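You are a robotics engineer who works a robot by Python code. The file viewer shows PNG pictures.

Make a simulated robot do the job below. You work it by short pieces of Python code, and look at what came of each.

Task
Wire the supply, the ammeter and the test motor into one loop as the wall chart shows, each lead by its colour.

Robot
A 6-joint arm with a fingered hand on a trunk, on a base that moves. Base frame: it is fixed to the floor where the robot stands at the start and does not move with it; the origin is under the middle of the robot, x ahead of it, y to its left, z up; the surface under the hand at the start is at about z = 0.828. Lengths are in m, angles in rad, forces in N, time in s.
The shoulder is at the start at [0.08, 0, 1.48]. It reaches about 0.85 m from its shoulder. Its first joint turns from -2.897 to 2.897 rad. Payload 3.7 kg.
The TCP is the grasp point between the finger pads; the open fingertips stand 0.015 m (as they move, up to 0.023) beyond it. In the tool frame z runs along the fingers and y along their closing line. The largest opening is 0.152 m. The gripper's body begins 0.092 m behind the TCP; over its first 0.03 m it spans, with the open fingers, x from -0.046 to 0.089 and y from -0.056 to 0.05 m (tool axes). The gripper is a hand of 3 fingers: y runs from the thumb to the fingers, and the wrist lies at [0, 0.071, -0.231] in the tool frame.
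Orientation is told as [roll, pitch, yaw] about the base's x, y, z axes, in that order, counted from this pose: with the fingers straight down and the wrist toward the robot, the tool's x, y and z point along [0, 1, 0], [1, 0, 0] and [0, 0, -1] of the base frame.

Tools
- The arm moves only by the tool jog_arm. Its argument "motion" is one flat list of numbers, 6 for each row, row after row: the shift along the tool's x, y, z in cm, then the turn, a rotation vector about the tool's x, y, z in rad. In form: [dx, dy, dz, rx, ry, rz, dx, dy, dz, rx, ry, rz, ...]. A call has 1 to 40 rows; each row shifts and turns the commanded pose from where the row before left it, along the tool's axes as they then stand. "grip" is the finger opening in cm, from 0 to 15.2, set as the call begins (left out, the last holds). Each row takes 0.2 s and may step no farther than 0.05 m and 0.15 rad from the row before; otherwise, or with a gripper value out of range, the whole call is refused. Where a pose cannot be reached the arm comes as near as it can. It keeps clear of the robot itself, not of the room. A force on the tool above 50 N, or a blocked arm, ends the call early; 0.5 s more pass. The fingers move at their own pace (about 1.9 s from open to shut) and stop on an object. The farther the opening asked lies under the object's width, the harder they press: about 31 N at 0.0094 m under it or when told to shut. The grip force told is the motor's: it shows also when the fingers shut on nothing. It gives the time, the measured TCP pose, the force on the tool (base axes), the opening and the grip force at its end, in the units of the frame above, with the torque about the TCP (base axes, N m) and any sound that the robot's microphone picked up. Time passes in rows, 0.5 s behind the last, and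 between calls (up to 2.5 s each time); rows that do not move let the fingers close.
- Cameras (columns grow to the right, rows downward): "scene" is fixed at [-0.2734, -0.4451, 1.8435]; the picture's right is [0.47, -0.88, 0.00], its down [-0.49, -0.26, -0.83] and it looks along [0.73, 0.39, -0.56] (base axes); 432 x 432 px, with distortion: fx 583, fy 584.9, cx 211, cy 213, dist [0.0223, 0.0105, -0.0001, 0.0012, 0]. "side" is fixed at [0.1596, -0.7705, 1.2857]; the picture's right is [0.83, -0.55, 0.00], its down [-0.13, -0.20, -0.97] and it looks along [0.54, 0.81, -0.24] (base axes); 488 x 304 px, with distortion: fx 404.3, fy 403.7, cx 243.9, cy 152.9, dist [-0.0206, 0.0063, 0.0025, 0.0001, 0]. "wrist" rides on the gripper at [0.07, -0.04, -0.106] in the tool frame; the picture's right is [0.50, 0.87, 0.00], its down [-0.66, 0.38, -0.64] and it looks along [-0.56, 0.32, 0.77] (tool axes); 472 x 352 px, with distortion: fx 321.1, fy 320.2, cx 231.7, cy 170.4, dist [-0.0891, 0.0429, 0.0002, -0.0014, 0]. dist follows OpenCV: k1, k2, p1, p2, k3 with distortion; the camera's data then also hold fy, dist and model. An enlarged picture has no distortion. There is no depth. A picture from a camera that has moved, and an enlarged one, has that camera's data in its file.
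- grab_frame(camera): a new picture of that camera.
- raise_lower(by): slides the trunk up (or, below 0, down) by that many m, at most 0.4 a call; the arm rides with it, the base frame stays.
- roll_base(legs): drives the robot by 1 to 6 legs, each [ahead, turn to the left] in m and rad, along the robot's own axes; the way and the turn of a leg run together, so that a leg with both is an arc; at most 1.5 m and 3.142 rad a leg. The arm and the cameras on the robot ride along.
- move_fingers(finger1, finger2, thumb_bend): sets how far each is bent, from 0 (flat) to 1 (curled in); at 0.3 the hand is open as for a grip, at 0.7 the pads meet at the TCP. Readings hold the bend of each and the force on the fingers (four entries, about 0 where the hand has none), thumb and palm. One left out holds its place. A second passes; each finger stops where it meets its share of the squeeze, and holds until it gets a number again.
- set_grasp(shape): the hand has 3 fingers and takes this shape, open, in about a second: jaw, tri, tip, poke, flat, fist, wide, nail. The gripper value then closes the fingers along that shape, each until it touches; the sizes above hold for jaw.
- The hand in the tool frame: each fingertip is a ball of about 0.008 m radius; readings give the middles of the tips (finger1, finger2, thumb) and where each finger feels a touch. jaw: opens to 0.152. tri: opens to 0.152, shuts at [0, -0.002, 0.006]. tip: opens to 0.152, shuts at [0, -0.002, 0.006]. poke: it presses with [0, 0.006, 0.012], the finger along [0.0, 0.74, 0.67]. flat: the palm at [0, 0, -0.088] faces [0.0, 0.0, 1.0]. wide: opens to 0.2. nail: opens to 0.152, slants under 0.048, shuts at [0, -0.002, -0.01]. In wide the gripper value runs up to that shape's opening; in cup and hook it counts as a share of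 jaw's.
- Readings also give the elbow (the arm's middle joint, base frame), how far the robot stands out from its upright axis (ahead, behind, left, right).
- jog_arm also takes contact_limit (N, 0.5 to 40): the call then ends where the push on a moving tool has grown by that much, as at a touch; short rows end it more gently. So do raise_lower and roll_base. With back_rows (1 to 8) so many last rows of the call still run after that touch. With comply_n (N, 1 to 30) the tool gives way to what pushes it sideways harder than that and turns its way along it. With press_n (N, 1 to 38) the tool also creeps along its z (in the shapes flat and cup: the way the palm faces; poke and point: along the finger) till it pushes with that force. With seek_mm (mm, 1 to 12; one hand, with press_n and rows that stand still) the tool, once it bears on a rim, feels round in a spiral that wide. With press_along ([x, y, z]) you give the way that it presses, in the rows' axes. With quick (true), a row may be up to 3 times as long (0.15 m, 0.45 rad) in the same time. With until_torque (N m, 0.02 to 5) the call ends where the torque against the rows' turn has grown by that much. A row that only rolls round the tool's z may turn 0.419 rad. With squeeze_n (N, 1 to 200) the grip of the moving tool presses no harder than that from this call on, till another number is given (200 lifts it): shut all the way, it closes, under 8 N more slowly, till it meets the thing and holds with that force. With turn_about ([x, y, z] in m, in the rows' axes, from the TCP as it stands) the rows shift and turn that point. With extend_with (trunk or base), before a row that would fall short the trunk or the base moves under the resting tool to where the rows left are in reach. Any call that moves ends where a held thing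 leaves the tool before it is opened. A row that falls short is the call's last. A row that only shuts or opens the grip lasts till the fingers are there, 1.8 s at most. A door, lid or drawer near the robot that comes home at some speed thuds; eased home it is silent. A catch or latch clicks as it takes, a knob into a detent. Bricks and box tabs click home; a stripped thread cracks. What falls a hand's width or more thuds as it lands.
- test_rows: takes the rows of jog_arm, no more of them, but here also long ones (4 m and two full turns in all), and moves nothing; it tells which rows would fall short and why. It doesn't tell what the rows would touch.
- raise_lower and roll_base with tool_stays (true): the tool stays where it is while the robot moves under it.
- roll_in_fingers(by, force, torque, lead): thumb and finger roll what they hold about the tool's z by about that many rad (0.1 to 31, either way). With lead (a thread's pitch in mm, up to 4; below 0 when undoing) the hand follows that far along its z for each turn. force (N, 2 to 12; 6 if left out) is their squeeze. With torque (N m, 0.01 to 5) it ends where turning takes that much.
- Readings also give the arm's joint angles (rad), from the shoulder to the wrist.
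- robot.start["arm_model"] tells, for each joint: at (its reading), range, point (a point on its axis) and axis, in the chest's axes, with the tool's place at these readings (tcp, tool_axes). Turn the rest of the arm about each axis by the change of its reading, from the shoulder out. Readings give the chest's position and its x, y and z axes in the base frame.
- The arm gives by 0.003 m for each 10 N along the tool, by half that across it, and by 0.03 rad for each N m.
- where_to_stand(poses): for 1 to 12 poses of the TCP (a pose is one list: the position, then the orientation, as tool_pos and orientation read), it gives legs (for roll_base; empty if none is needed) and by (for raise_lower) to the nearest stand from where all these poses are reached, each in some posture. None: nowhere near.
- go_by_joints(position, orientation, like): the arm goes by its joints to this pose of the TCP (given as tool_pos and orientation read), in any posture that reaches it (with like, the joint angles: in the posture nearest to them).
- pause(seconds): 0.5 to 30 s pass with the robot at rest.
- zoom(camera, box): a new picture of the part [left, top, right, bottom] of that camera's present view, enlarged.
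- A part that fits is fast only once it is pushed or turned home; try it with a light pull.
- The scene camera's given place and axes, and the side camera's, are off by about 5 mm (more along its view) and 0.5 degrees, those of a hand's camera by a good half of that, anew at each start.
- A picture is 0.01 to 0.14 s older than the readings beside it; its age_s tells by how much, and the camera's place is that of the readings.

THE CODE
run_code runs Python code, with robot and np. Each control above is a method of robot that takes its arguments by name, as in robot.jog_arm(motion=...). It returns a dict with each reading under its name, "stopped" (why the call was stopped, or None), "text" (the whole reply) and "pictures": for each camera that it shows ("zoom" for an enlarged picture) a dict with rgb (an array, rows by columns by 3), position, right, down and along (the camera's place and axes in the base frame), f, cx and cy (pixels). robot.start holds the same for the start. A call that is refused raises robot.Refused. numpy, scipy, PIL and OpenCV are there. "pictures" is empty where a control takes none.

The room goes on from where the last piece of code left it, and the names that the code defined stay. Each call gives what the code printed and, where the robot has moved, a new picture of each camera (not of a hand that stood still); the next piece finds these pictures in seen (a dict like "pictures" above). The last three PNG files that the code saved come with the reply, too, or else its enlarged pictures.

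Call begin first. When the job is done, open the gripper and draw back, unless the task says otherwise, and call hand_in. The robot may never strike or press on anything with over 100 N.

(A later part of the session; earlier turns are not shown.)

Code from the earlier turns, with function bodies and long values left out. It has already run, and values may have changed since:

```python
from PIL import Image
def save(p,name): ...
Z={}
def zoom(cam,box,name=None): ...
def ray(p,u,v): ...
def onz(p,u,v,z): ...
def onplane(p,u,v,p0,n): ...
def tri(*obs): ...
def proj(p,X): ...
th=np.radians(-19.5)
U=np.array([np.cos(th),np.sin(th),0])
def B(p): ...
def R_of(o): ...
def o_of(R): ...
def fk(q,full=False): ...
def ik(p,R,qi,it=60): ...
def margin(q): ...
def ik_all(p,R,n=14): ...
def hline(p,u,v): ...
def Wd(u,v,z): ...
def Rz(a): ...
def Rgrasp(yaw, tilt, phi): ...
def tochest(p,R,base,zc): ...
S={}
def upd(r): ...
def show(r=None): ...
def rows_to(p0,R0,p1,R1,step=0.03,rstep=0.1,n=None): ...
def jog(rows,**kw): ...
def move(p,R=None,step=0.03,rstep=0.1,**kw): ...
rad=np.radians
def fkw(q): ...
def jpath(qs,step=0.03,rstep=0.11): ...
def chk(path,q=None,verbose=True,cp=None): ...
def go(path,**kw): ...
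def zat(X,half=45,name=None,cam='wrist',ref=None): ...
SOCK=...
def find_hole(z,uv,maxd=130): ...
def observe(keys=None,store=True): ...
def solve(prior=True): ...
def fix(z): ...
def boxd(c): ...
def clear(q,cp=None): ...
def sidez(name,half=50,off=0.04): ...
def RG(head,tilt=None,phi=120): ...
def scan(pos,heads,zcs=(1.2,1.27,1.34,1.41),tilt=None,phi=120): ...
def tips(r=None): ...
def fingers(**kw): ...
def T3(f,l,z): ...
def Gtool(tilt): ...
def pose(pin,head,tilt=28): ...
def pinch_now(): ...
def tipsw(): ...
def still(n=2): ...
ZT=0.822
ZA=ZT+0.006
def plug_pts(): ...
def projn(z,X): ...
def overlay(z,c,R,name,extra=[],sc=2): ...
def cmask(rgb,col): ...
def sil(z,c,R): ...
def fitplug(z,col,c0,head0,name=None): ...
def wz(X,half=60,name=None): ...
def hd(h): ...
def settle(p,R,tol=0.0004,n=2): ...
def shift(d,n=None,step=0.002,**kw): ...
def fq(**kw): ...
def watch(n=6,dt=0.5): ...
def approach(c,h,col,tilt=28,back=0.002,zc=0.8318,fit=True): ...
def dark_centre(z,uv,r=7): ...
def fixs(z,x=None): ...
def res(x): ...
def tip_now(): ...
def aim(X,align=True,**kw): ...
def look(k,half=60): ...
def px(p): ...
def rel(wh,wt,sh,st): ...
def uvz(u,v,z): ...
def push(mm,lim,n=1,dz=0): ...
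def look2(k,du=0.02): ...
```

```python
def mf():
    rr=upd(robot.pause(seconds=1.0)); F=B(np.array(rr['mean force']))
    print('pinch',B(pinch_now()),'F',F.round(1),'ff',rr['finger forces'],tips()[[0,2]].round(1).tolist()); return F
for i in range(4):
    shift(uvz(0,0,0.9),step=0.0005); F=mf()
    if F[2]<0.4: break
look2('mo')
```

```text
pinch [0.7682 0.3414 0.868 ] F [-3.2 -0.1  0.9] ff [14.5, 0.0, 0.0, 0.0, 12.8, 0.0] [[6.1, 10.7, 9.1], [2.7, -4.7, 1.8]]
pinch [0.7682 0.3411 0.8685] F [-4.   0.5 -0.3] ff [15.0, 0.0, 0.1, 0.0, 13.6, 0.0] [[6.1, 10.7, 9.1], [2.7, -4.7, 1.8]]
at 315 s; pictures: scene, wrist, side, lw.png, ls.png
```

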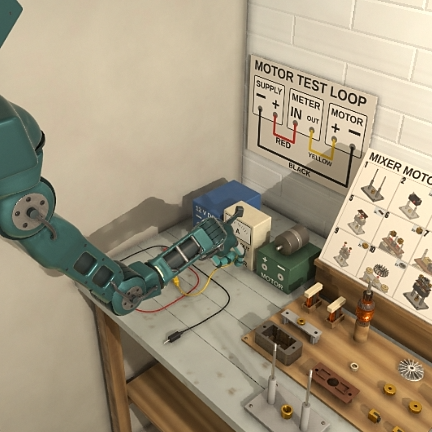

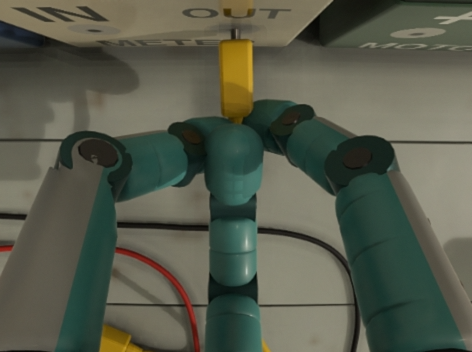

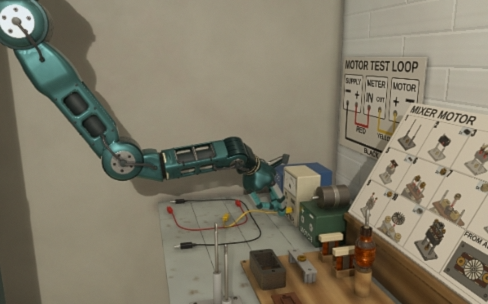

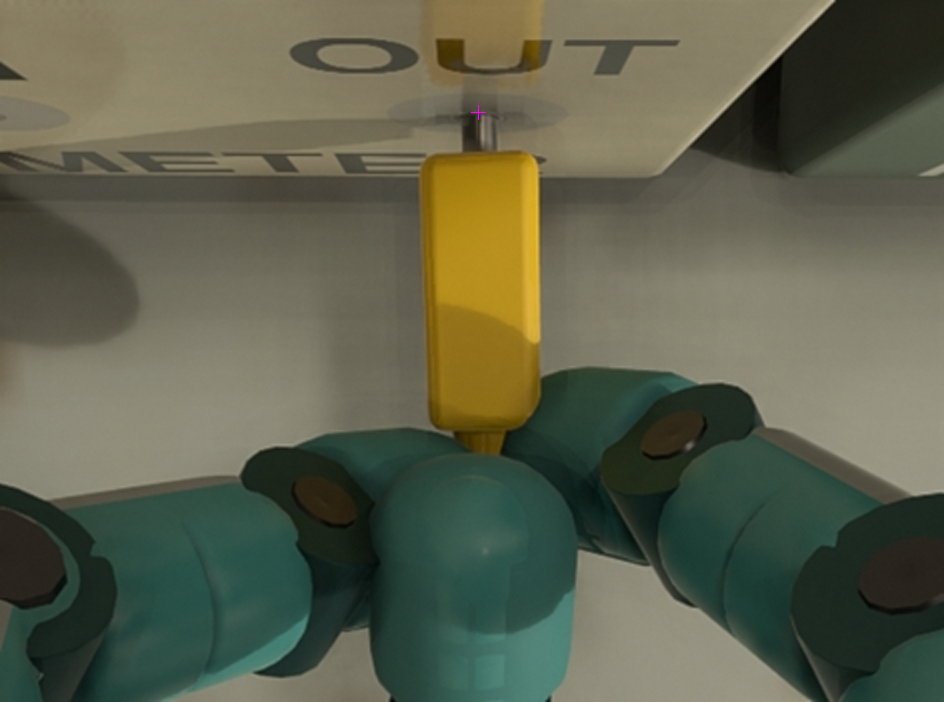

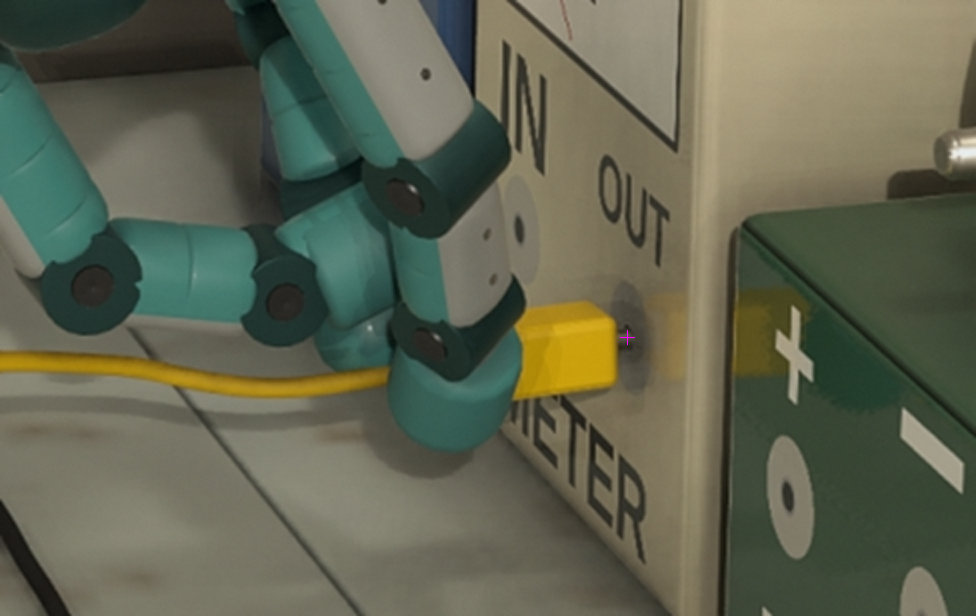

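```python
ims=[]
for i in range(6):
    r=shift(uvz(1.5,0,0.3 if i<3 else 0),step=0.0004,contact_limit=10); F=mf()
    if len(r['text'].split('\n'))>0: print([l for l in r['text'].split('\n') if 'sound' in l.lower() or 'click' in l.lower()])
    ims.append(zat(SOCK['mo']-0.012*U,70)['rgb'])
    if F[0]<-16 or r['stopped']: break
while len(ims)%3: ims.append(ims[0]*0)
Image.fromarray(np.vstack([np.hstack(ims[i:i+3]) for i in range(0,len(ims),3)])).save('seq.png')
look2('mo')
```

```text
pinch [0.7682 0.3411 0.8686] F [-4.1  0.3  0.6] ff [15.1, 0.0, 0.0, 0.1, 13.7, 0.0] [[6.1, 10.7, 9.1], [2.7, -4.7, 1.8]]
[]
pinch [0.7682 0.3412 0.8685] F [-7.8 -0.6  0.3] ff [16.7, 0.0, 0.0, 0.0, 14.4, 0.0] [[6.1, 10.7, 9.1], [2.7, -4.7, 1.8]]
[]
pinch [0.7684 0.3412 0.8683] F [-10.1  -1.    0.6] ff [17.9, 0.1, 0.0, 0.0, 15.2, 0.1] [[6.1, 10.7, 9.1], [1.8, -4.4, 1.3]]
[]
pinch [0.7714 0.3408 0.8668] F [-8.4 -0.9 -0.5] ff [13.4, 0.0, 0.1, 0.1, 7.2, 0.0] [[4.6, 8.6, 7.7], [4.2, -8.2, 5.4]]
[]
pinch [0.773  0.3414 0.8658] F [-9.3 -1.1 -0.4] ff [16.7, 0.0, 0.1, 0.0, 8.8, 0.0] [[6.7, 9.0, 6.7], [4.1, -7.8, 5.7]]
[]
pinch [0.7746 0.3421 0.867 ] F [-9.6 -1.2 -1.2] ff [16.6, 0.0, 0.0, 0.1, 8.9, 0.0] [[5.1, 11.0, 6.8], [4.1, -7.8, 5.7]]
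[]
at 327 s; pictures: scene, wrist, side, seq.png, lw.png, ls.png
```

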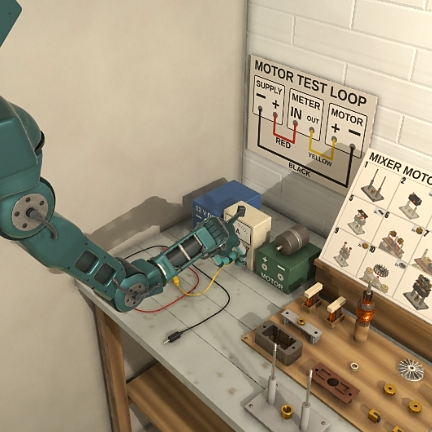

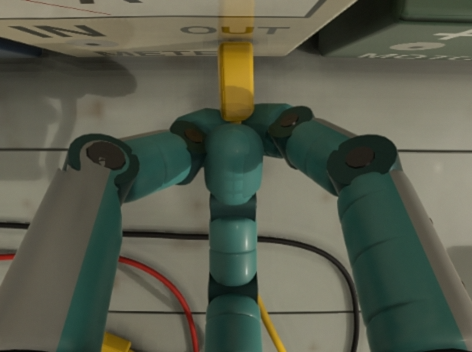

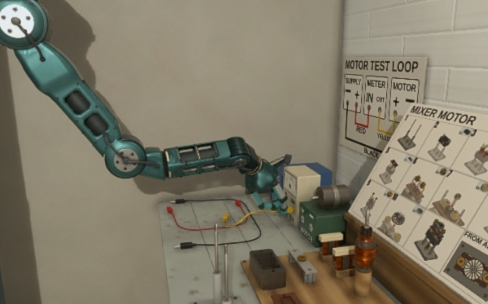

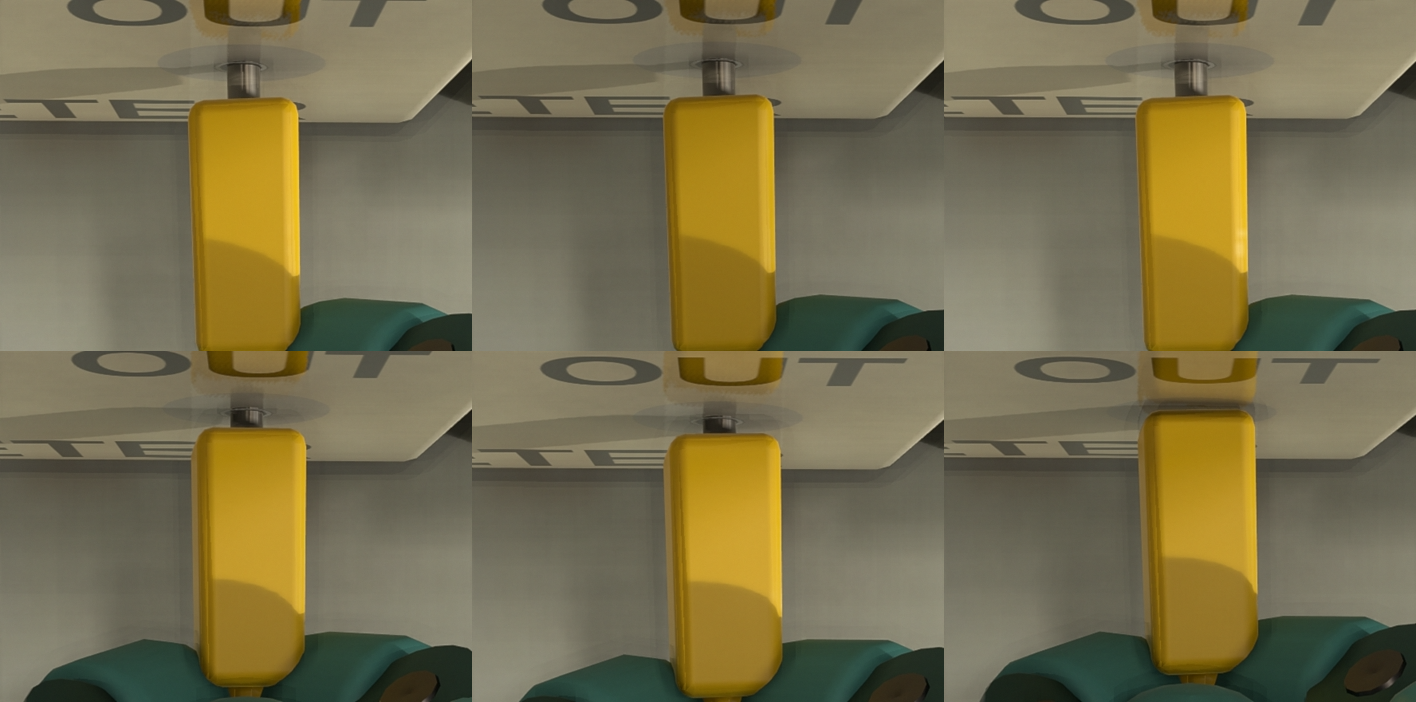

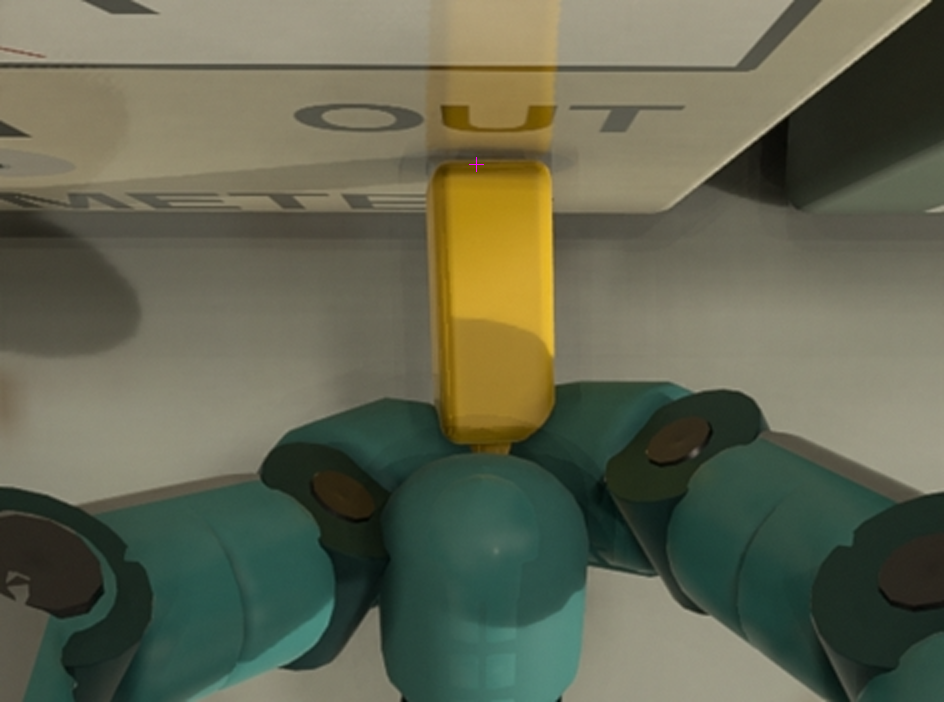

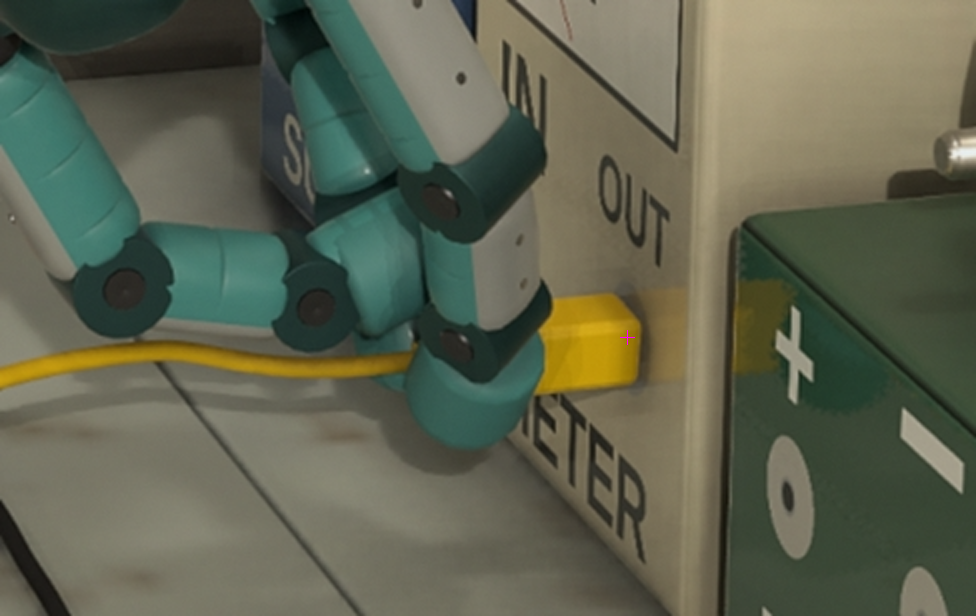

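```python
ims=[]
for i in range(3):
    r=shift(uvz(1.2,0,0),step=0.0004,contact_limit=8); F=mf()
    if F[0]<-13.5 or r['stopped']: break
ims.append(zat(SOCK['mo']-0.006*U,50)['rgb'])
for i in range(10):
    r=shift(uvz(-1.0,0,0),step=0.0005); F=mf()
    if F[0]>1.5: break
ims.append(zat(SOCK['mo']-0.006*U,50)['rgb'])
Image.fromarray(np.hstack(ims)).save('seq.png')
```

```text
pinch [0.7746 0.3418 0.866 ] F [-11.1  -1.7  -1.1] ff [18.0, 0.0, 0.0, 0.0, 9.1, 0.0] [[6.1, 9.4, 7.3], [4.1, -7.8, 5.7]]
pinch [0.7756 0.3416 0.8649] F [-12.2  -1.7  -2.6] ff [16.2, 0.0, 0.0, 0.1, 6.9, 0.0] [[5.3, 8.7, 4.9], [5.6, -9.8, 5.7]]
pinch [0.7758 0.3415 0.8647] F [-13.9  -1.2  -2. ] ff [17.0, 0.0, 0.1, 0.0, 8.3, 0.0] [[5.3, 8.7, 4.9], [5.6, -9.8, 5.7]]
pinch [0.7757 0.3416 0.8647] F [-13.1  -1.5  -2. ] ff [16.0, 0.0, 0.1, 0.0, 7.7, 0.1] [[5.3, 8.7, 4.9], [5.6, -9.8, 5.7]]
pinch [0.7756 0.3417 0.8648] F [-10.3  -1.3  -2.5] ff [13.7, 0.1, 0.0, 0.0, 6.3, 0.0] [[5.9, 9.3, 5.9], [5.6, -9.8, 5.7]]
pinch [0.7756 0.3417 0.8648] F [-10.7  -1.6  -2.4] ff [13.3, 0.0, 0.0, 0.0, 6.4, 0.1] [[5.9, 9.3, 5.9], [5.6, -9.8, 5.7]]
pinch [0.7745 0.3414 0.8647] F [-7.9 -0.6 -1.7] ff [11.7, 0.0, 0.0, 0.0, 4.7, 0.0] [[5.3, 8.5, 6.3], [4.6, -8.3, 6.6]]
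pinch [0.7747 0.3412 0.8646] F [-5.8  0.5 -2.5] ff [8.6, 0.0, 0.1, 0.1, 4.5, 0.0] [[5.3, 8.5, 6.3], [4.6, -8.6, 5.8]]
pinch [0.7747 0.3412 0.8647] F [-4.8 -0.1 -2.7] ff [7.7, 0.1, 0.0, 0.1, 3.6, 0.0] [[5.3, 8.5, 6.3], [4.6, -8.6, 5.8]]
pinch [0.7745 0.3422 0.8675] F [-3.9  0.1 -1.8] ff [6.4, 0.0, 0.0, 0.0, 4.5, 0.0] [[5.1, 9.1, 6.5], [4.2, -8.2, 6.3]]
pinch [0.7745 0.3422 0.8674] F [-3.9 -0.4 -2.2] ff [6.3, 0.0, 0.0, 0.0, 4.5, 0.0] [[5.1, 9.1, 6.5], [4.2, -8.2, 6.3]]
pinch [0.7743 0.3425 0.8674] F [-2.3 -1.1 -1.9] ff [6.0, 0.0, 0.0, 0.0, 3.3, 0.0] [[5.3, 10.3, 6.0], [4.2, -8.2, 6.3]]
pinch [0.7743 0.3424 0.8675] F [-1.3 -0.5 -2.8] ff [5.6, 0.0, 0.1, 0.1, 3.3, 0.1] [[5.3, 10.3, 6.0], [4.2, -8.2, 6.3]]
at 349 s; pictures: scene, wrist, side, seq.png
```

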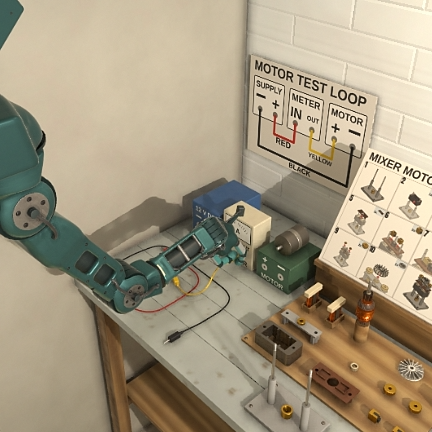

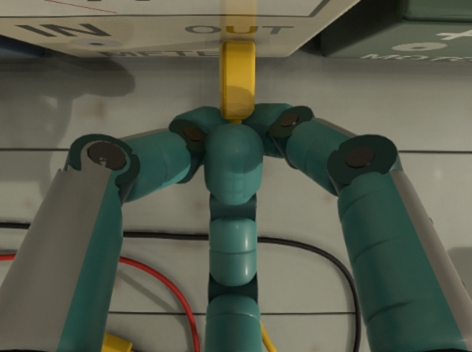

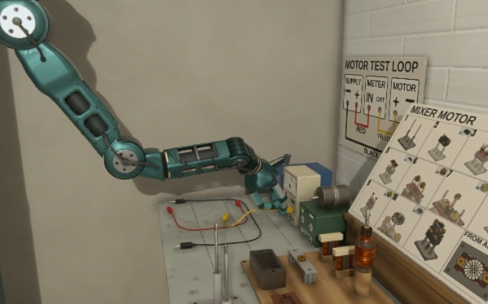

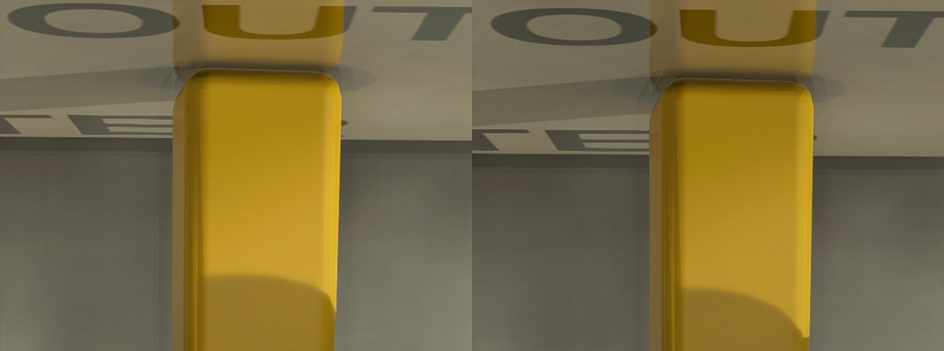

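```python
fingers(finger1=0.61,thumb_bend=0.61); watch(2)
r=shift(uvz(-8,0,20),step=0.002,contact_limit=3); show()
r=move(*pose(Wd(0.70,0.36,0.93),0),step=0.01); show()
robot.move_fingers(finger1=0.5,thumb_bend=0.5,finger2=0.5)
go([pose(Wd(0.66,0.38,0.95),0,35)])
sidez('t1',60,-0.08)
```

```text
{'finger1': 0.61, 'thumb_bend': 0.61} bend [0.61, 0.84, 0.61] tips(f,l,z) [[13.3, 22.7, 5.8], [13.7, 0.5, -15.8], [13.6, -22.8, 6.0]] ff [0.0, 0.1, 0.0, 0.0, 0.0, 0.1] gf 0.0
351.3 [0.61, 0.84, 0.61] [[13.3, 22.7, 5.8], [13.7, 0.5, -15.8], [13.6, -22.8, 6.0]] [0.0, 0.1, 0.0, 0.0, 0.0, 0.0] 0.1 [-0.07, 0.1, 0.17]
351.8 [0.61, 0.84, 0.61] [[13.3, 22.7, 5.8], [13.7, 0.5, -15.8], [13.6, -22.8, 6.0]] [0.1, 0.0, 0.1, 0.0, 0.1, 0.1] 0.0 [-0.24, 0.01, 0.04]
uvz [0.7555 0.3432 0.8887] o [0.429, 0.237, -2.379] F [-1.1, 0.4, 0.2] mean None grip 0.0294 0.0 q [-0.058, 0.421, 0.0, 1.339, 0.679, -0.972, 1.834]
uvz [0.691  0.3604 0.9315] o [0.431, 0.237, -2.379] F [0.4, 0.2, 0.0] mean None grip 0.0293 0.1 q [-0.117, 0.257, 0.0, 1.759, 0.552, -1.148, 2.054]
ok margin 0.58 wall 0.139 cam-box top 0.163 palm sing 1.07 q [-0.2   0.1   0.    1.98  0.48 -1.07  2.09]
uvz [0.6489 0.3813 0.9502] o [0.547, 0.291, -2.357] F [-0.7, -0.5, 0.4] mean None grip 0.0651 0.0 q [-0.209, 0.093, 0.0, 1.986, 0.464, -1.058, 2.101]
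at 359 s; pictures: scene, wrist, side, t1.png
```

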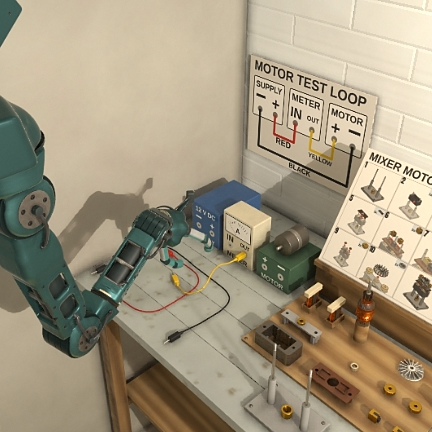

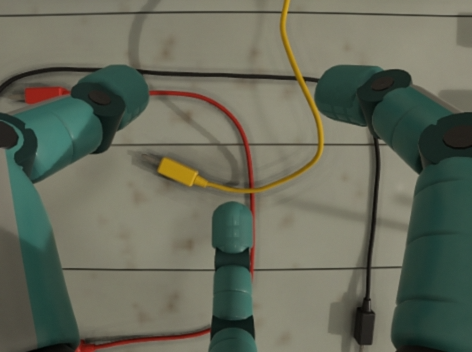

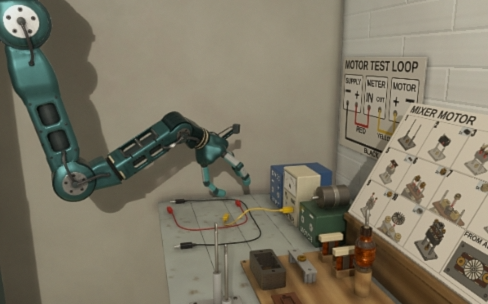

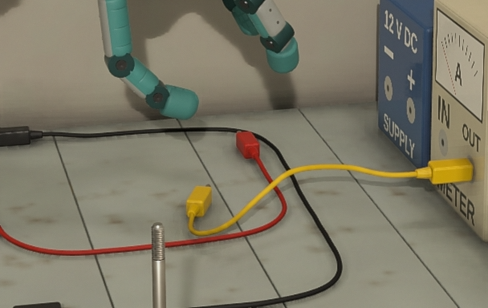

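```python
v=fix(seen['wrist']); c=onz(v,177,171,ZA); c,h=fitplug(wz(c,60),'y',c,70,'fit')
for dz in [0,0.03,0.05,0.07]:
    cp=S['cp']+[0,0,dz]
    print(dz,end=' '); chk([pose(c+[0,0,0.07],h),pose(c+[0,0,0.003],h),pose(c+[0,0,0.07],h),pose(Wd(0.78,0.269,0.87),0)],cp=cp)
```

```text
plug [0.6303 0.4247 0.828 ] head 65.8 cover 0.96
0 ok margin 0.10 wall 0.032 cam-box top 0.058 palm sing 1.00 q [ 0.11  0.48  0.    1.18  0.82 -1.    1.61]
0.03 ok margin 0.16 wall 0.032 cam-box top 0.058 palm sing 0.92 q [ 0.11  0.49  0.    1.04  0.89 -0.92  1.49]
0.05 ok margin 0.20 wall 0.032 cam-box top 0.058 palm sing 0.87 q [ 0.11  0.51  0.    0.93  0.95 -0.87  1.4 ]
0.07 ok margin 0.24 wall 0.032 cam-box top 0.058 palm sing 0.81 q [ 0.11  0.54  0.    0.8   1.03 -0.81  1.28]
at 359 s; pictures: fit.png
```

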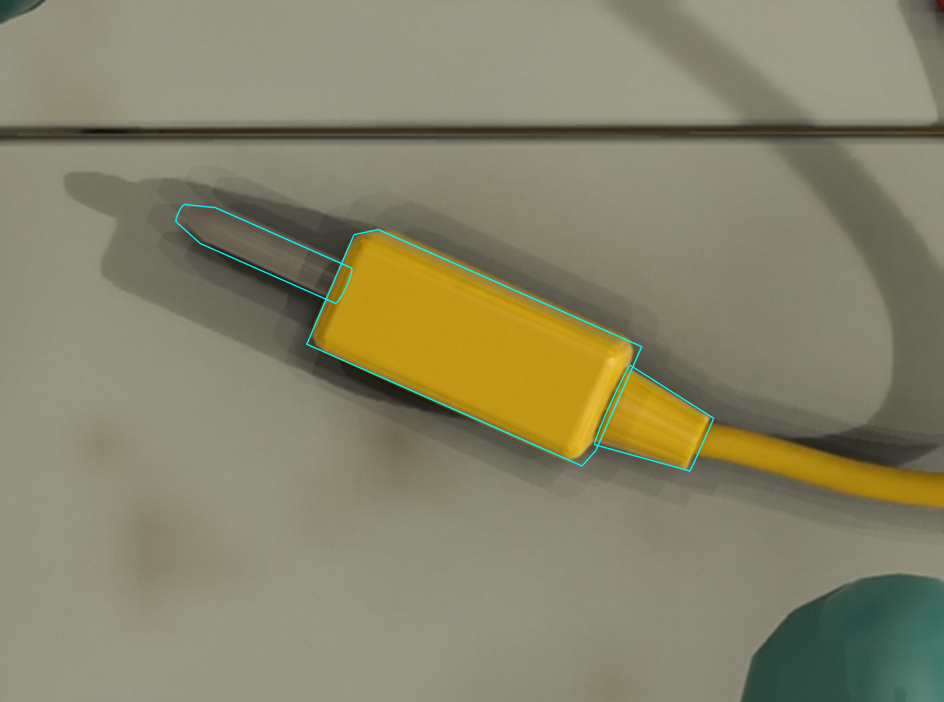

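```python
r=upd(robot.raise_lower(by=0.03,tool_stays=True))
c,h=approach(c,h,'y',zc=0.8312,back=0.001)
z=wz(c,100); overlay(z,c,Rz(th+rad(h)),'fit2'); sidez('t1',45,0.02)
```

```text
ok margin 0.12 wall 0.157 palm-box top 0.115 palm sing 1.01 q [ 0.03  0.41  0.    1.24  1.02 -1.89  0.97]
uvz [0.6163 0.3919 0.8893] o [0.434, 0.233, -1.232] F [0.4, 0.0, 0.3] mean None grip 0.0652 0.1 q [0.037, 0.408, 0.0, 1.248, 1.014, -1.89, 0.967]
plug [0.6301 0.4232 0.828 ] head 65.6 cover 0.97
ok margin 0.19 wall 0.138 wrist-box top 0.073 palm sing 1.74 q [-0.01  0.47  0.    0.99  0.98 -1.74  0.83]
uvz [0.6264 0.4148 0.8462] o [0.43, 0.245, -1.236] F [0.3, 0.2, 0.7] mean None grip 0.0329 0.1 q [-0.014, 0.473, 0.0, 0.976, 0.986, -1.737, 0.824]
pinch [0.628  0.4227 0.8321] want [0.6297 0.4223 0.8312]
{'finger1': 0.64, 'thumb_bend': 0.64} bend [0.64, 0.84, 0.64] tips(f,l,z) [[9.3, 17.6, 6.8], [12.9, -1.2, -15.1], [9.0, -17.4, 7.0]] ff [0.0, 0.0, 0.0, 0.1, 0.0, 0.1] gf 0.0
[[0.6448 0.4168 0.8322]
 [0.6246 0.4181 0.8531]
 [0.6128 0.431  0.8317]] [0.6282 0.4228 0.8325]
at 369 s; pictures: scene, wrist, side, fit.png, fit2.png, t1.png
```

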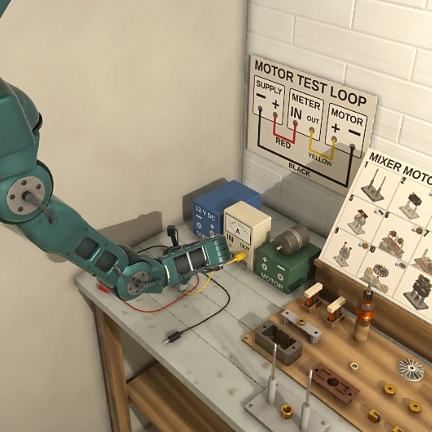

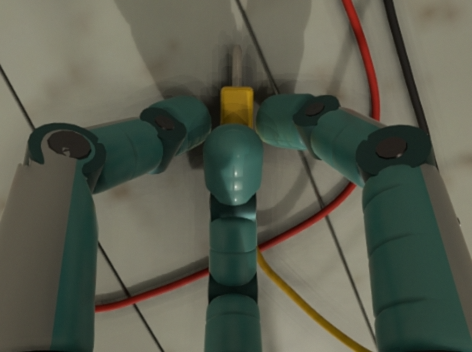

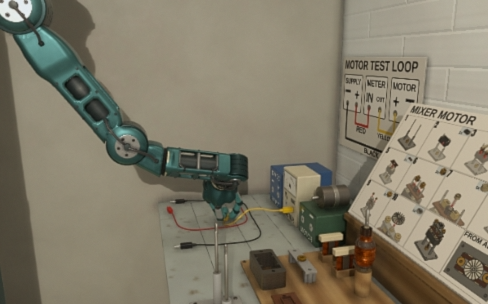

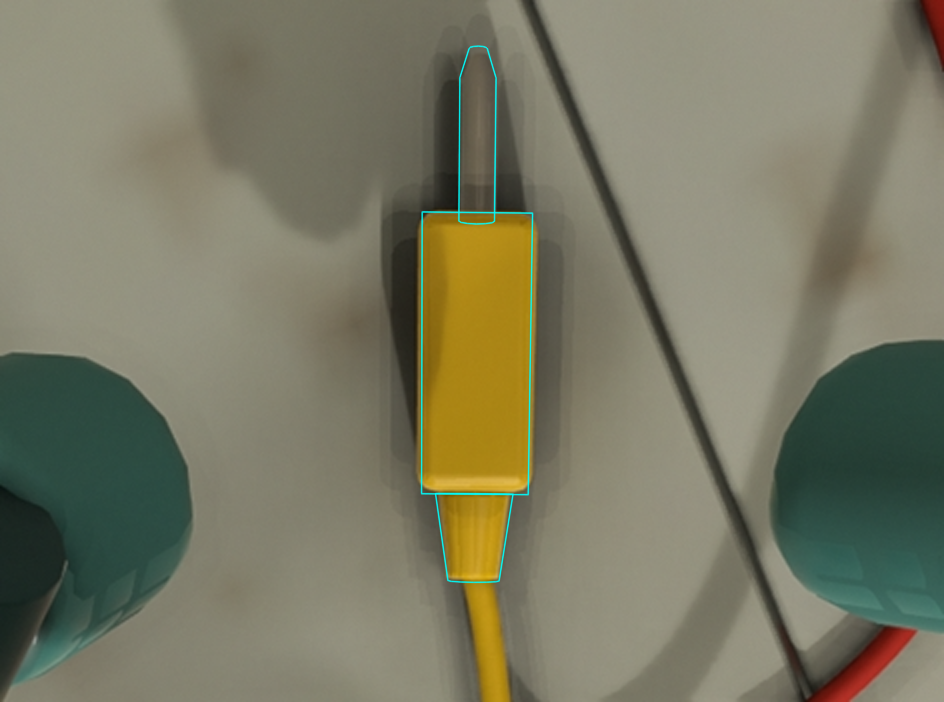

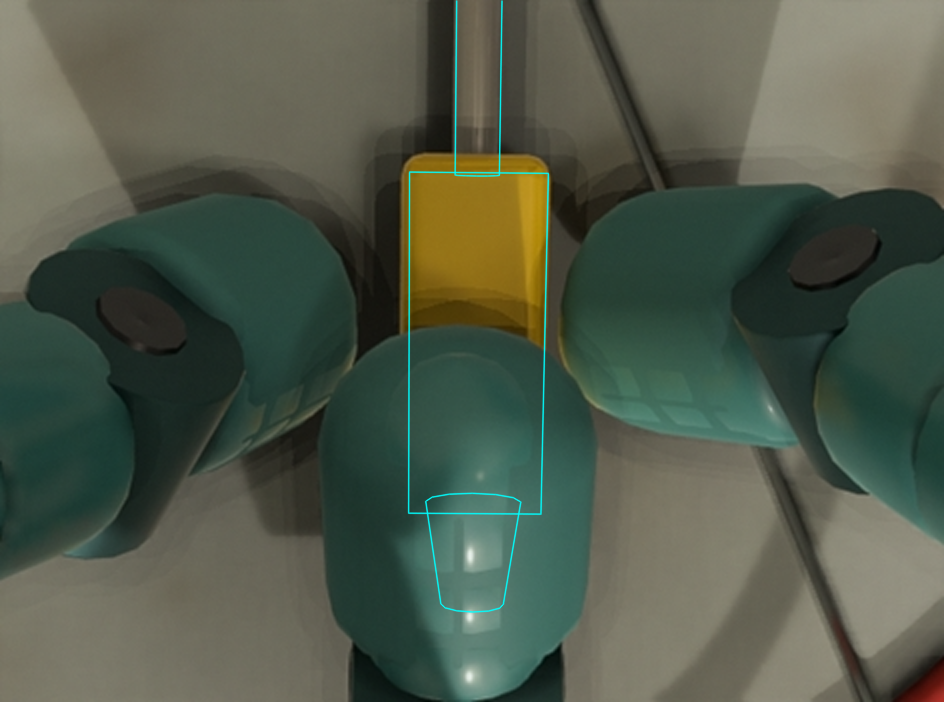

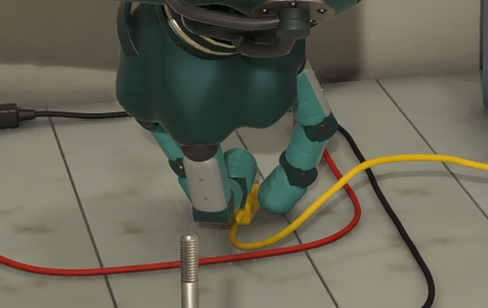

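```python
ims=[]
fingers(finger1=0.625); fingers(thumb_bend=0.675); ims.append(zat(c,100)['rgb'])
fingers(finger1=0.72); watch(3); ims.append(zat(c,100)['rgb'])
r=shift([0,0,0.008],step=0.001); watch(2); ims.append(zat(c,100)['rgb']); print(S['r'].get('touch'))
Image.fromarray(np.hstack(ims)).save('seq.png'); sidez('t1',45,0.02)
```

```text
{'finger1': 0.625} bend [0.62, 0.84, 0.64] tips(f,l,z) [[11.5, 20.4, 7.1], [12.9, -1.2, -15.1], [9.0, -17.4, 7.0]] ff [0.0, 0.0, 0.0, 0.0, 0.0, 0.0] gf 0.1
{'thumb_bend': 0.675} bend [0.62, 0.84, 0.67] tips(f,l,z) [[11.5, 20.4, 7.1], [12.9, -1.2, -15.1], [6.5, -12.3, 6.1]] ff [0.0, 0.0, 0.0, 0.0, 0.0, 0.1] gf 0.0
{'finger1': 0.72} bend [0.68, 0.84, 0.66] tips(f,l,z) [[5.5, 9.9, 6.8], [12.9, -1.2, -15.1], [8.7, -13.8, 7.4]] ff [12.9, 0.0, 0.0, 0.1, 10.1, 0.0] gf 11.5
372.3 [0.68, 0.84, 0.66] [[5.5, 9.9, 6.8], [12.9, -1.2, -15.1], [8.7, -13.8, 7.4]] [13.2, 0.1, 0.0, 0.0, 10.4, 0.0] 12.0 [-0.57, 0.19, 2.93]
372.8 [0.68, 0.84, 0.66] [[5.5, 9.9, 6.8], [12.9, -1.2, -15.1], [8.7, -13.8, 7.4]] [13.2, 0.1, 0.0, 0.0, 10.5, 0.0] 11.6 [-0.03, -0.39, 2.74]
373.3 [0.68, 0.84, 0.66] [[5.5, 9.9, 6.8], [12.9, -1.2, -15.1], [8.7, -13.8, 7.4]] [13.2, 0.1, 0.0, 0.0, 10.6, 0.1] 11.6 [-0.67, -0.19, 3.07]
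375.6 [0.67, 0.84, 0.66] [[6.3, 11.5, 8.1], [12.9, -1.2, -15.1], [8.0, -12.7, 6.1]] [10.0, 0.0, 0.1, 0.1, 9.9, 0.0] 10.0 [-0.49, 0.4, -0.01]
376.1 [0.67, 0.84, 0.66] [[6.3, 11.5, 8.1], [12.9, -1.2, -15.1], [8.0, -12.7, 6.1]] [9.9, 0.1, 0.0, 0.1, 9.8, 0.1] 9.9 [-0.03, 0.1, -0.36]
[[0.0083, 0.0011, 0.0066], None, [0.0028, -0.0099, 0.0066]]
at 376 s; pictures: scene, wrist, side, seq.png, t1.png
```

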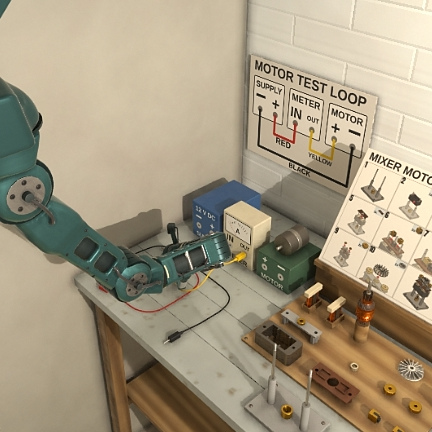

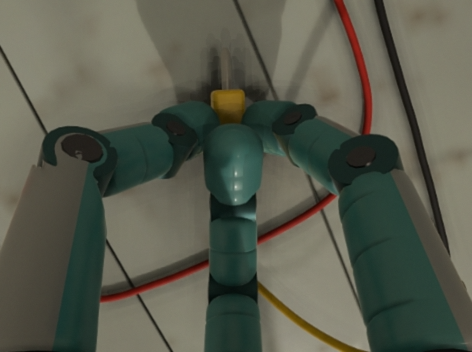

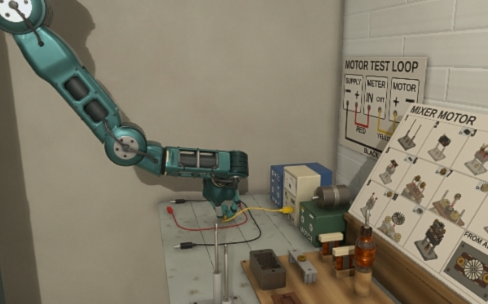

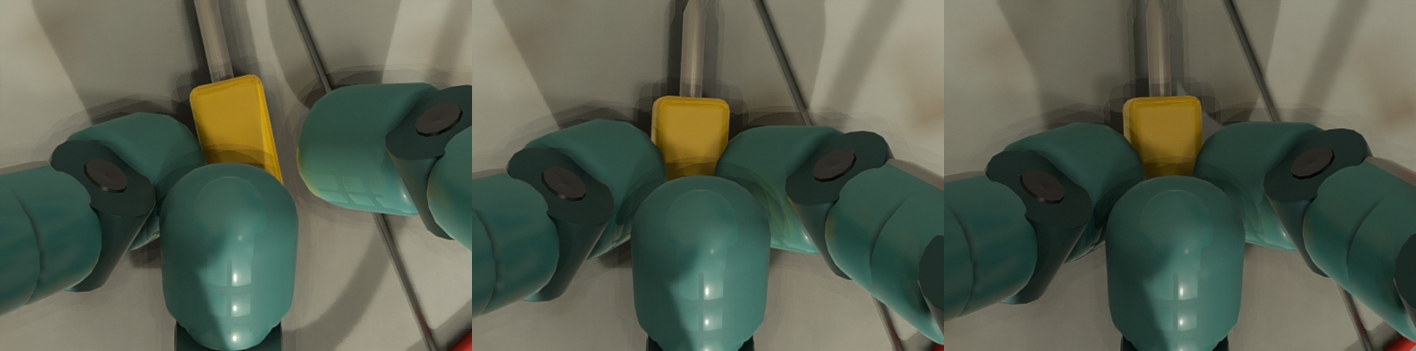

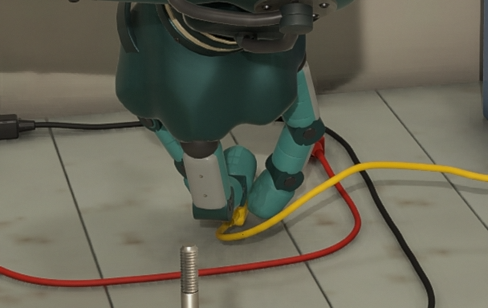

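```python
go([pose(Wd(0.635,0.415,0.895),60),pose(Wd(0.69,0.28,0.90),10),pose(Wd(0.735,0.2687,0.8715),-2)],step=0.012,rstep=0.05); watch(1)
def meas():
    Z['mw']=wz(pinch_now()+0.022*U,80); Z['ms']=fixs(zat(pinch_now()+0.012*U,25,cam='side'))
    overlay(Z['mw'],None,None,'mw'); overlay(Z['ms'],None,None,'ms')
meas()
```

```text
ok margin 0.21 wall 0.059 cam-box top 0.094 palm sing 0.98 q [ 0.11  0.32  0.    1.33  0.81 -0.98  1.63]
uvz [0.7253 0.27   0.8729] o [0.431, 0.232, -2.414] F [0.0, 0.2, 0.6] mean None grip 0.0095 9.7 q [0.105, 0.316, 0.0, 1.335, 0.805, -0.981, 1.632]
383.3 [0.67, 0.84, 0.66] [[6.3, 11.5, 8.1], [12.9, -1.2, -15.1], [8.0, -12.7, 6.1]] [9.7, 0.0, 0.0, 0.1, 9.8, 0.1] 9.8 [-0.17, 0.06, -0.35]
at 383 s; pictures: scene, wrist, side, mw.png, ms.png
```

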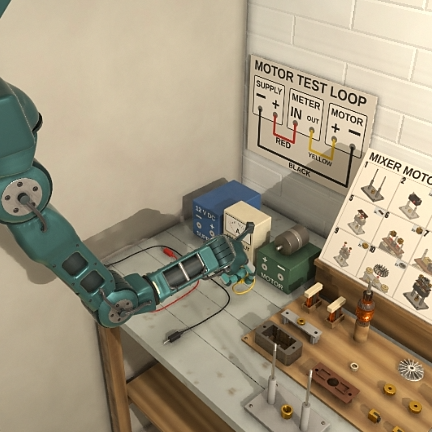

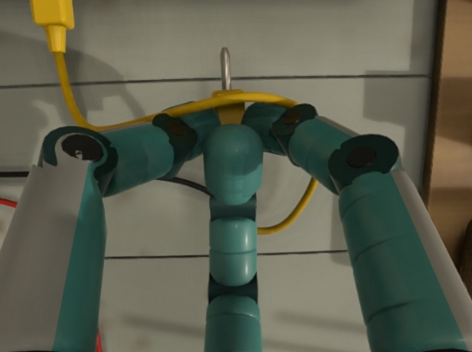

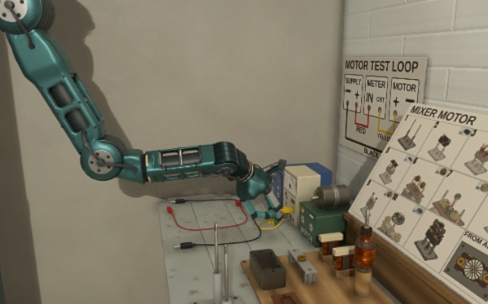

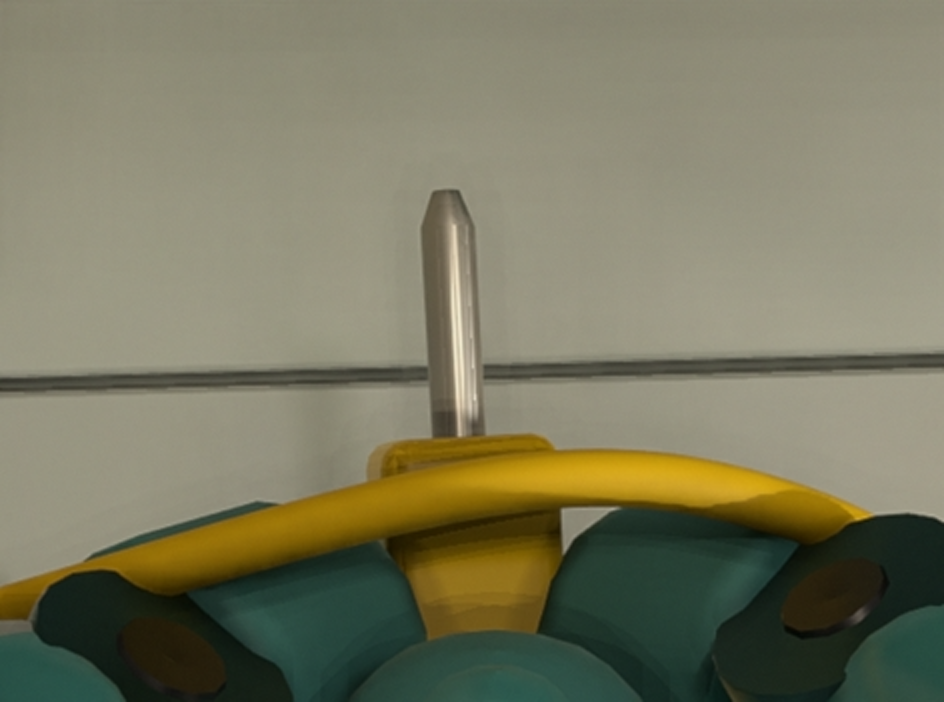

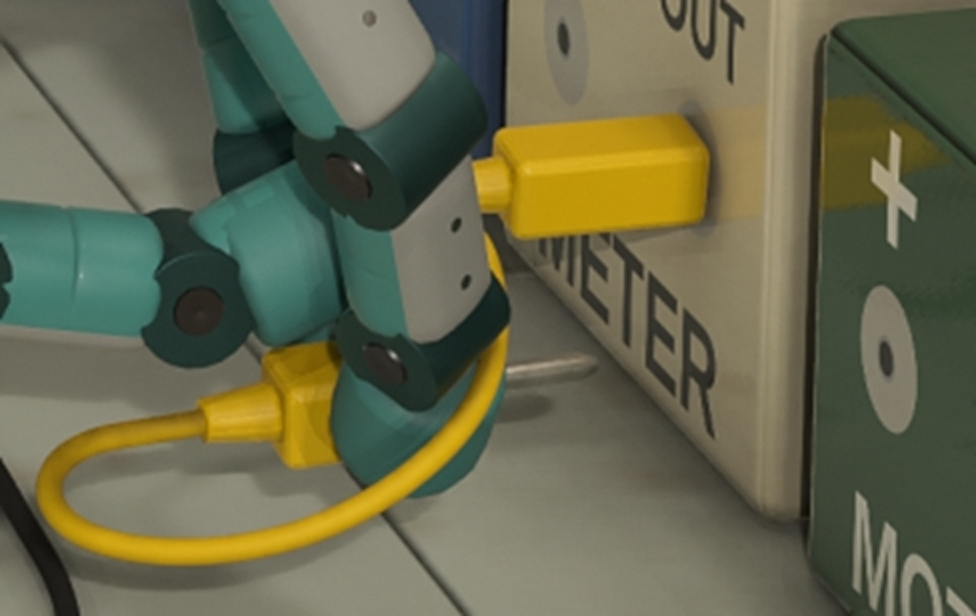

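```python
def putdown(u,v,head,tilt=28):
    r=move(*pose(Wd(u,v,0.842),head,tilt),step=0.005,rstep=0.04)
    r=shift([0,0,-0.012],step=0.0007,contact_limit=2.0); print(B(pinch_now()))
    fingers(finger1=0.62); fingers(thumb_bend=0.63)
putdown(0.732,0.2687,-2)
r=shift([0,0,0.02],step=0.002); ims=[robot.grab_frame(camera='wrist')['pictures']['wrist']['rgb']]
r=shift(uvz(-10,0,50),step=0.004); ims.append(robot.grab_frame(camera='wrist')['pictures']['wrist']['rgb'])
Image.fromarray(np.hstack(ims)).save('seq.png'); sidez('t1',50,-0.04)
```

```text
STOPPED: stopped in row 15: the force on the tool changed by as much as was asked; the commanded pose now lies on the row's line, as far along as the tool got
[0.7323 0.267  0.8339]
{'finger1': 0.62} bend [0.62, 0.84, 0.67] tips(f,l,z) [[10.5, 19.6, 8.1], [12.9, -1.2, -15.1], [6.4, -12.0, 6.1]] ff [0.1, 0.1, 0.1, 0.0, 0.0, 0.1] gf 0.1
{'thumb_bend': 0.63} bend [0.62, 0.84, 0.63] tips(f,l,z) [[10.7, 19.9, 5.8], [12.9, -1.2, -15.1], [11.0, -19.3, 6.3]] ff [0.0, 0.0, 0.1, 0.1, 0.1, 0.0] gf 0.1
STOPPED: stopped in row 7: the held thing left the tool; the commanded pose is now the measured one
at 395 s; pictures: scene, wrist, side, seq.png, t1.png
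```

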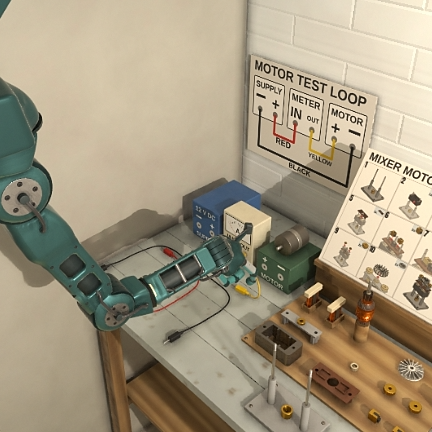

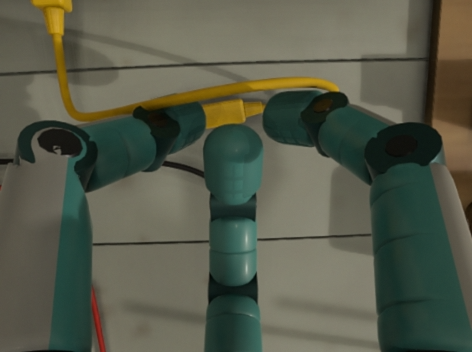

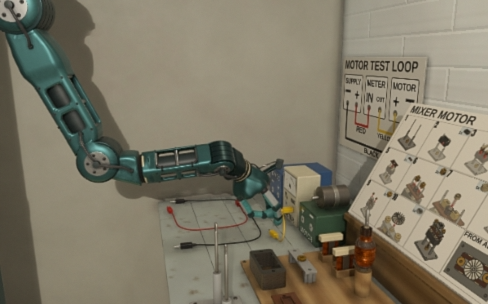

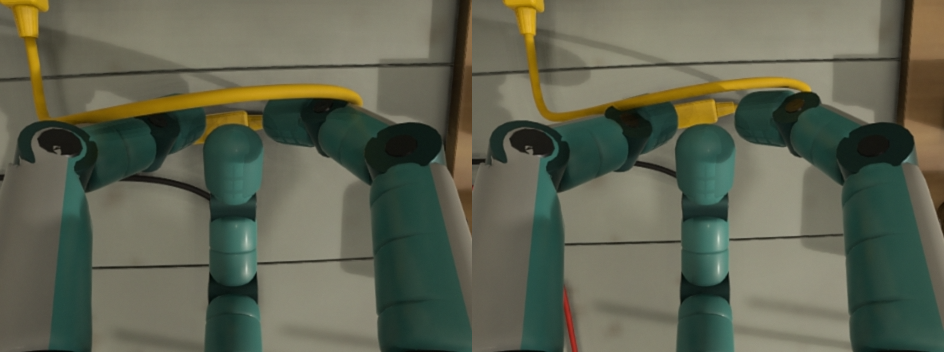

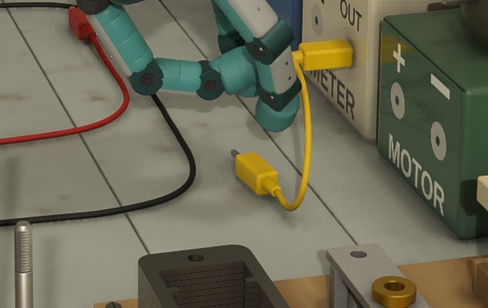

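```python
r=shift(uvz(-25,0,35),step=0.003); show()
r=shift(uvz(0,0,20),step=0.004)
robot.move_fingers(finger1=0.5,thumb_bend=0.5,finger2=0.5)
go([pose(Wd(0.69,0.30,0.95),0,35)])
sidez('t1',60,-0.08)
```

```text
uvz [0.6927 0.2693 0.9117] o [0.431, 0.236, -2.422] F [-0.2, -0.2, -1.0] mean None grip 0.0238 0.1 q [0.113, 0.22, 0.0, 1.621, 0.731, -1.117, 1.784]
ok margin 0.75 wall 0.145 cam-box top 0.168 palm sing 1.09 q [ 0.05  0.13  0.    1.82  0.73 -1.09  1.8 ]
uvz [0.6806 0.3015 0.9503] o [0.548, 0.289, -2.358] F [0.1, -0.3, 0.6] mean None grip 0.0653 0.1 q [0.044, 0.133, 0.0, 1.819, 0.716, -1.084, 1.803]
at 402 s; pictures: scene, wrist, side, t1.png
```

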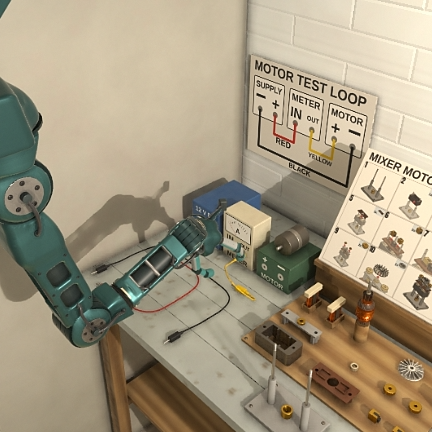

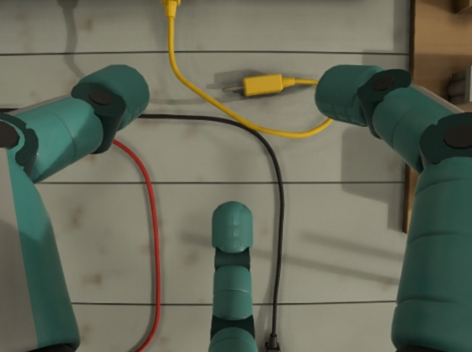

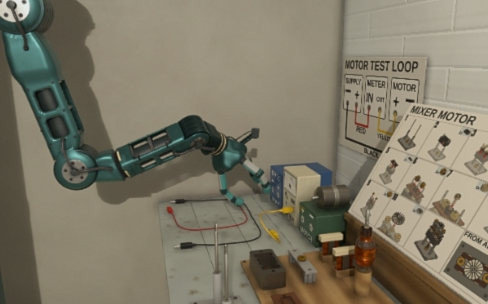

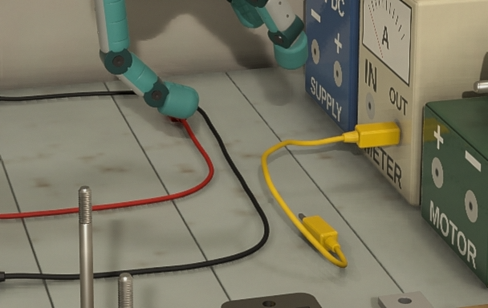

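```python
v=fix(seen['wrist']); c=onz(v,262,85,ZA); c,h=fitplug(wz(c,70),'y',c,97,'fit')
print('board edge',B(onz(v,407,230,ZT+0.005)),B(onz(v,415,20,ZT+0.005)))
sdF=fixs(seen['side'])
for n,o in dict(rod1=[(sdF,217,224),(seen['scene'],275,345)],rod2=[(sdF,226,245),(seen['scene'],311,371)],coil=[(sdF,330,236),(seen['scene'],313,288)],hous=[(sdF,264,252),(seen['scene'],266,325)],arm=[(sdF,367,212),(seen['scene'],372,280)]).items():
    X,e=tri(*o); print(n,B(X),e)
go([pose(Wd(0.69,0.25,0.95),0,35)])
```

```text
plug [0.729  0.2781 0.828 ] head 97.9 cover 0.96
board edge [0.6112 0.1551 0.827 ] [0.7831 0.1554 0.827 ]
rod1 [0.5284 0.0009 0.9927] [0.0004 0.0004]
rod2 [ 0.5269 -0.0898  0.9956] [0.0002 0.0002]
coil [0.8234 0.1342 0.8776] [0.0015 0.0015]
hous [0.6633 0.1421 0.8517] [0.0012 0.0012]
arm [ 0.8227 -0.0171  0.9978] [0.0028 0.0028]
ok margin 0.75 wall 0.149 cam-box top 0.168 palm sing 1.13 q [ 0.2   0.15  0.    1.8   0.83 -1.18  1.68]
uvz [0.6798 0.248  0.9507] o [0.547, 0.292, -2.347] F [-0.1, 1.2, 0.0] mean None grip 0.0653 0.0 q [0.202, 0.152, 0.0, 1.792, 0.834, -1.187, 1.676]
at 403 s; pictures: scene, wrist, side, fit.png
```

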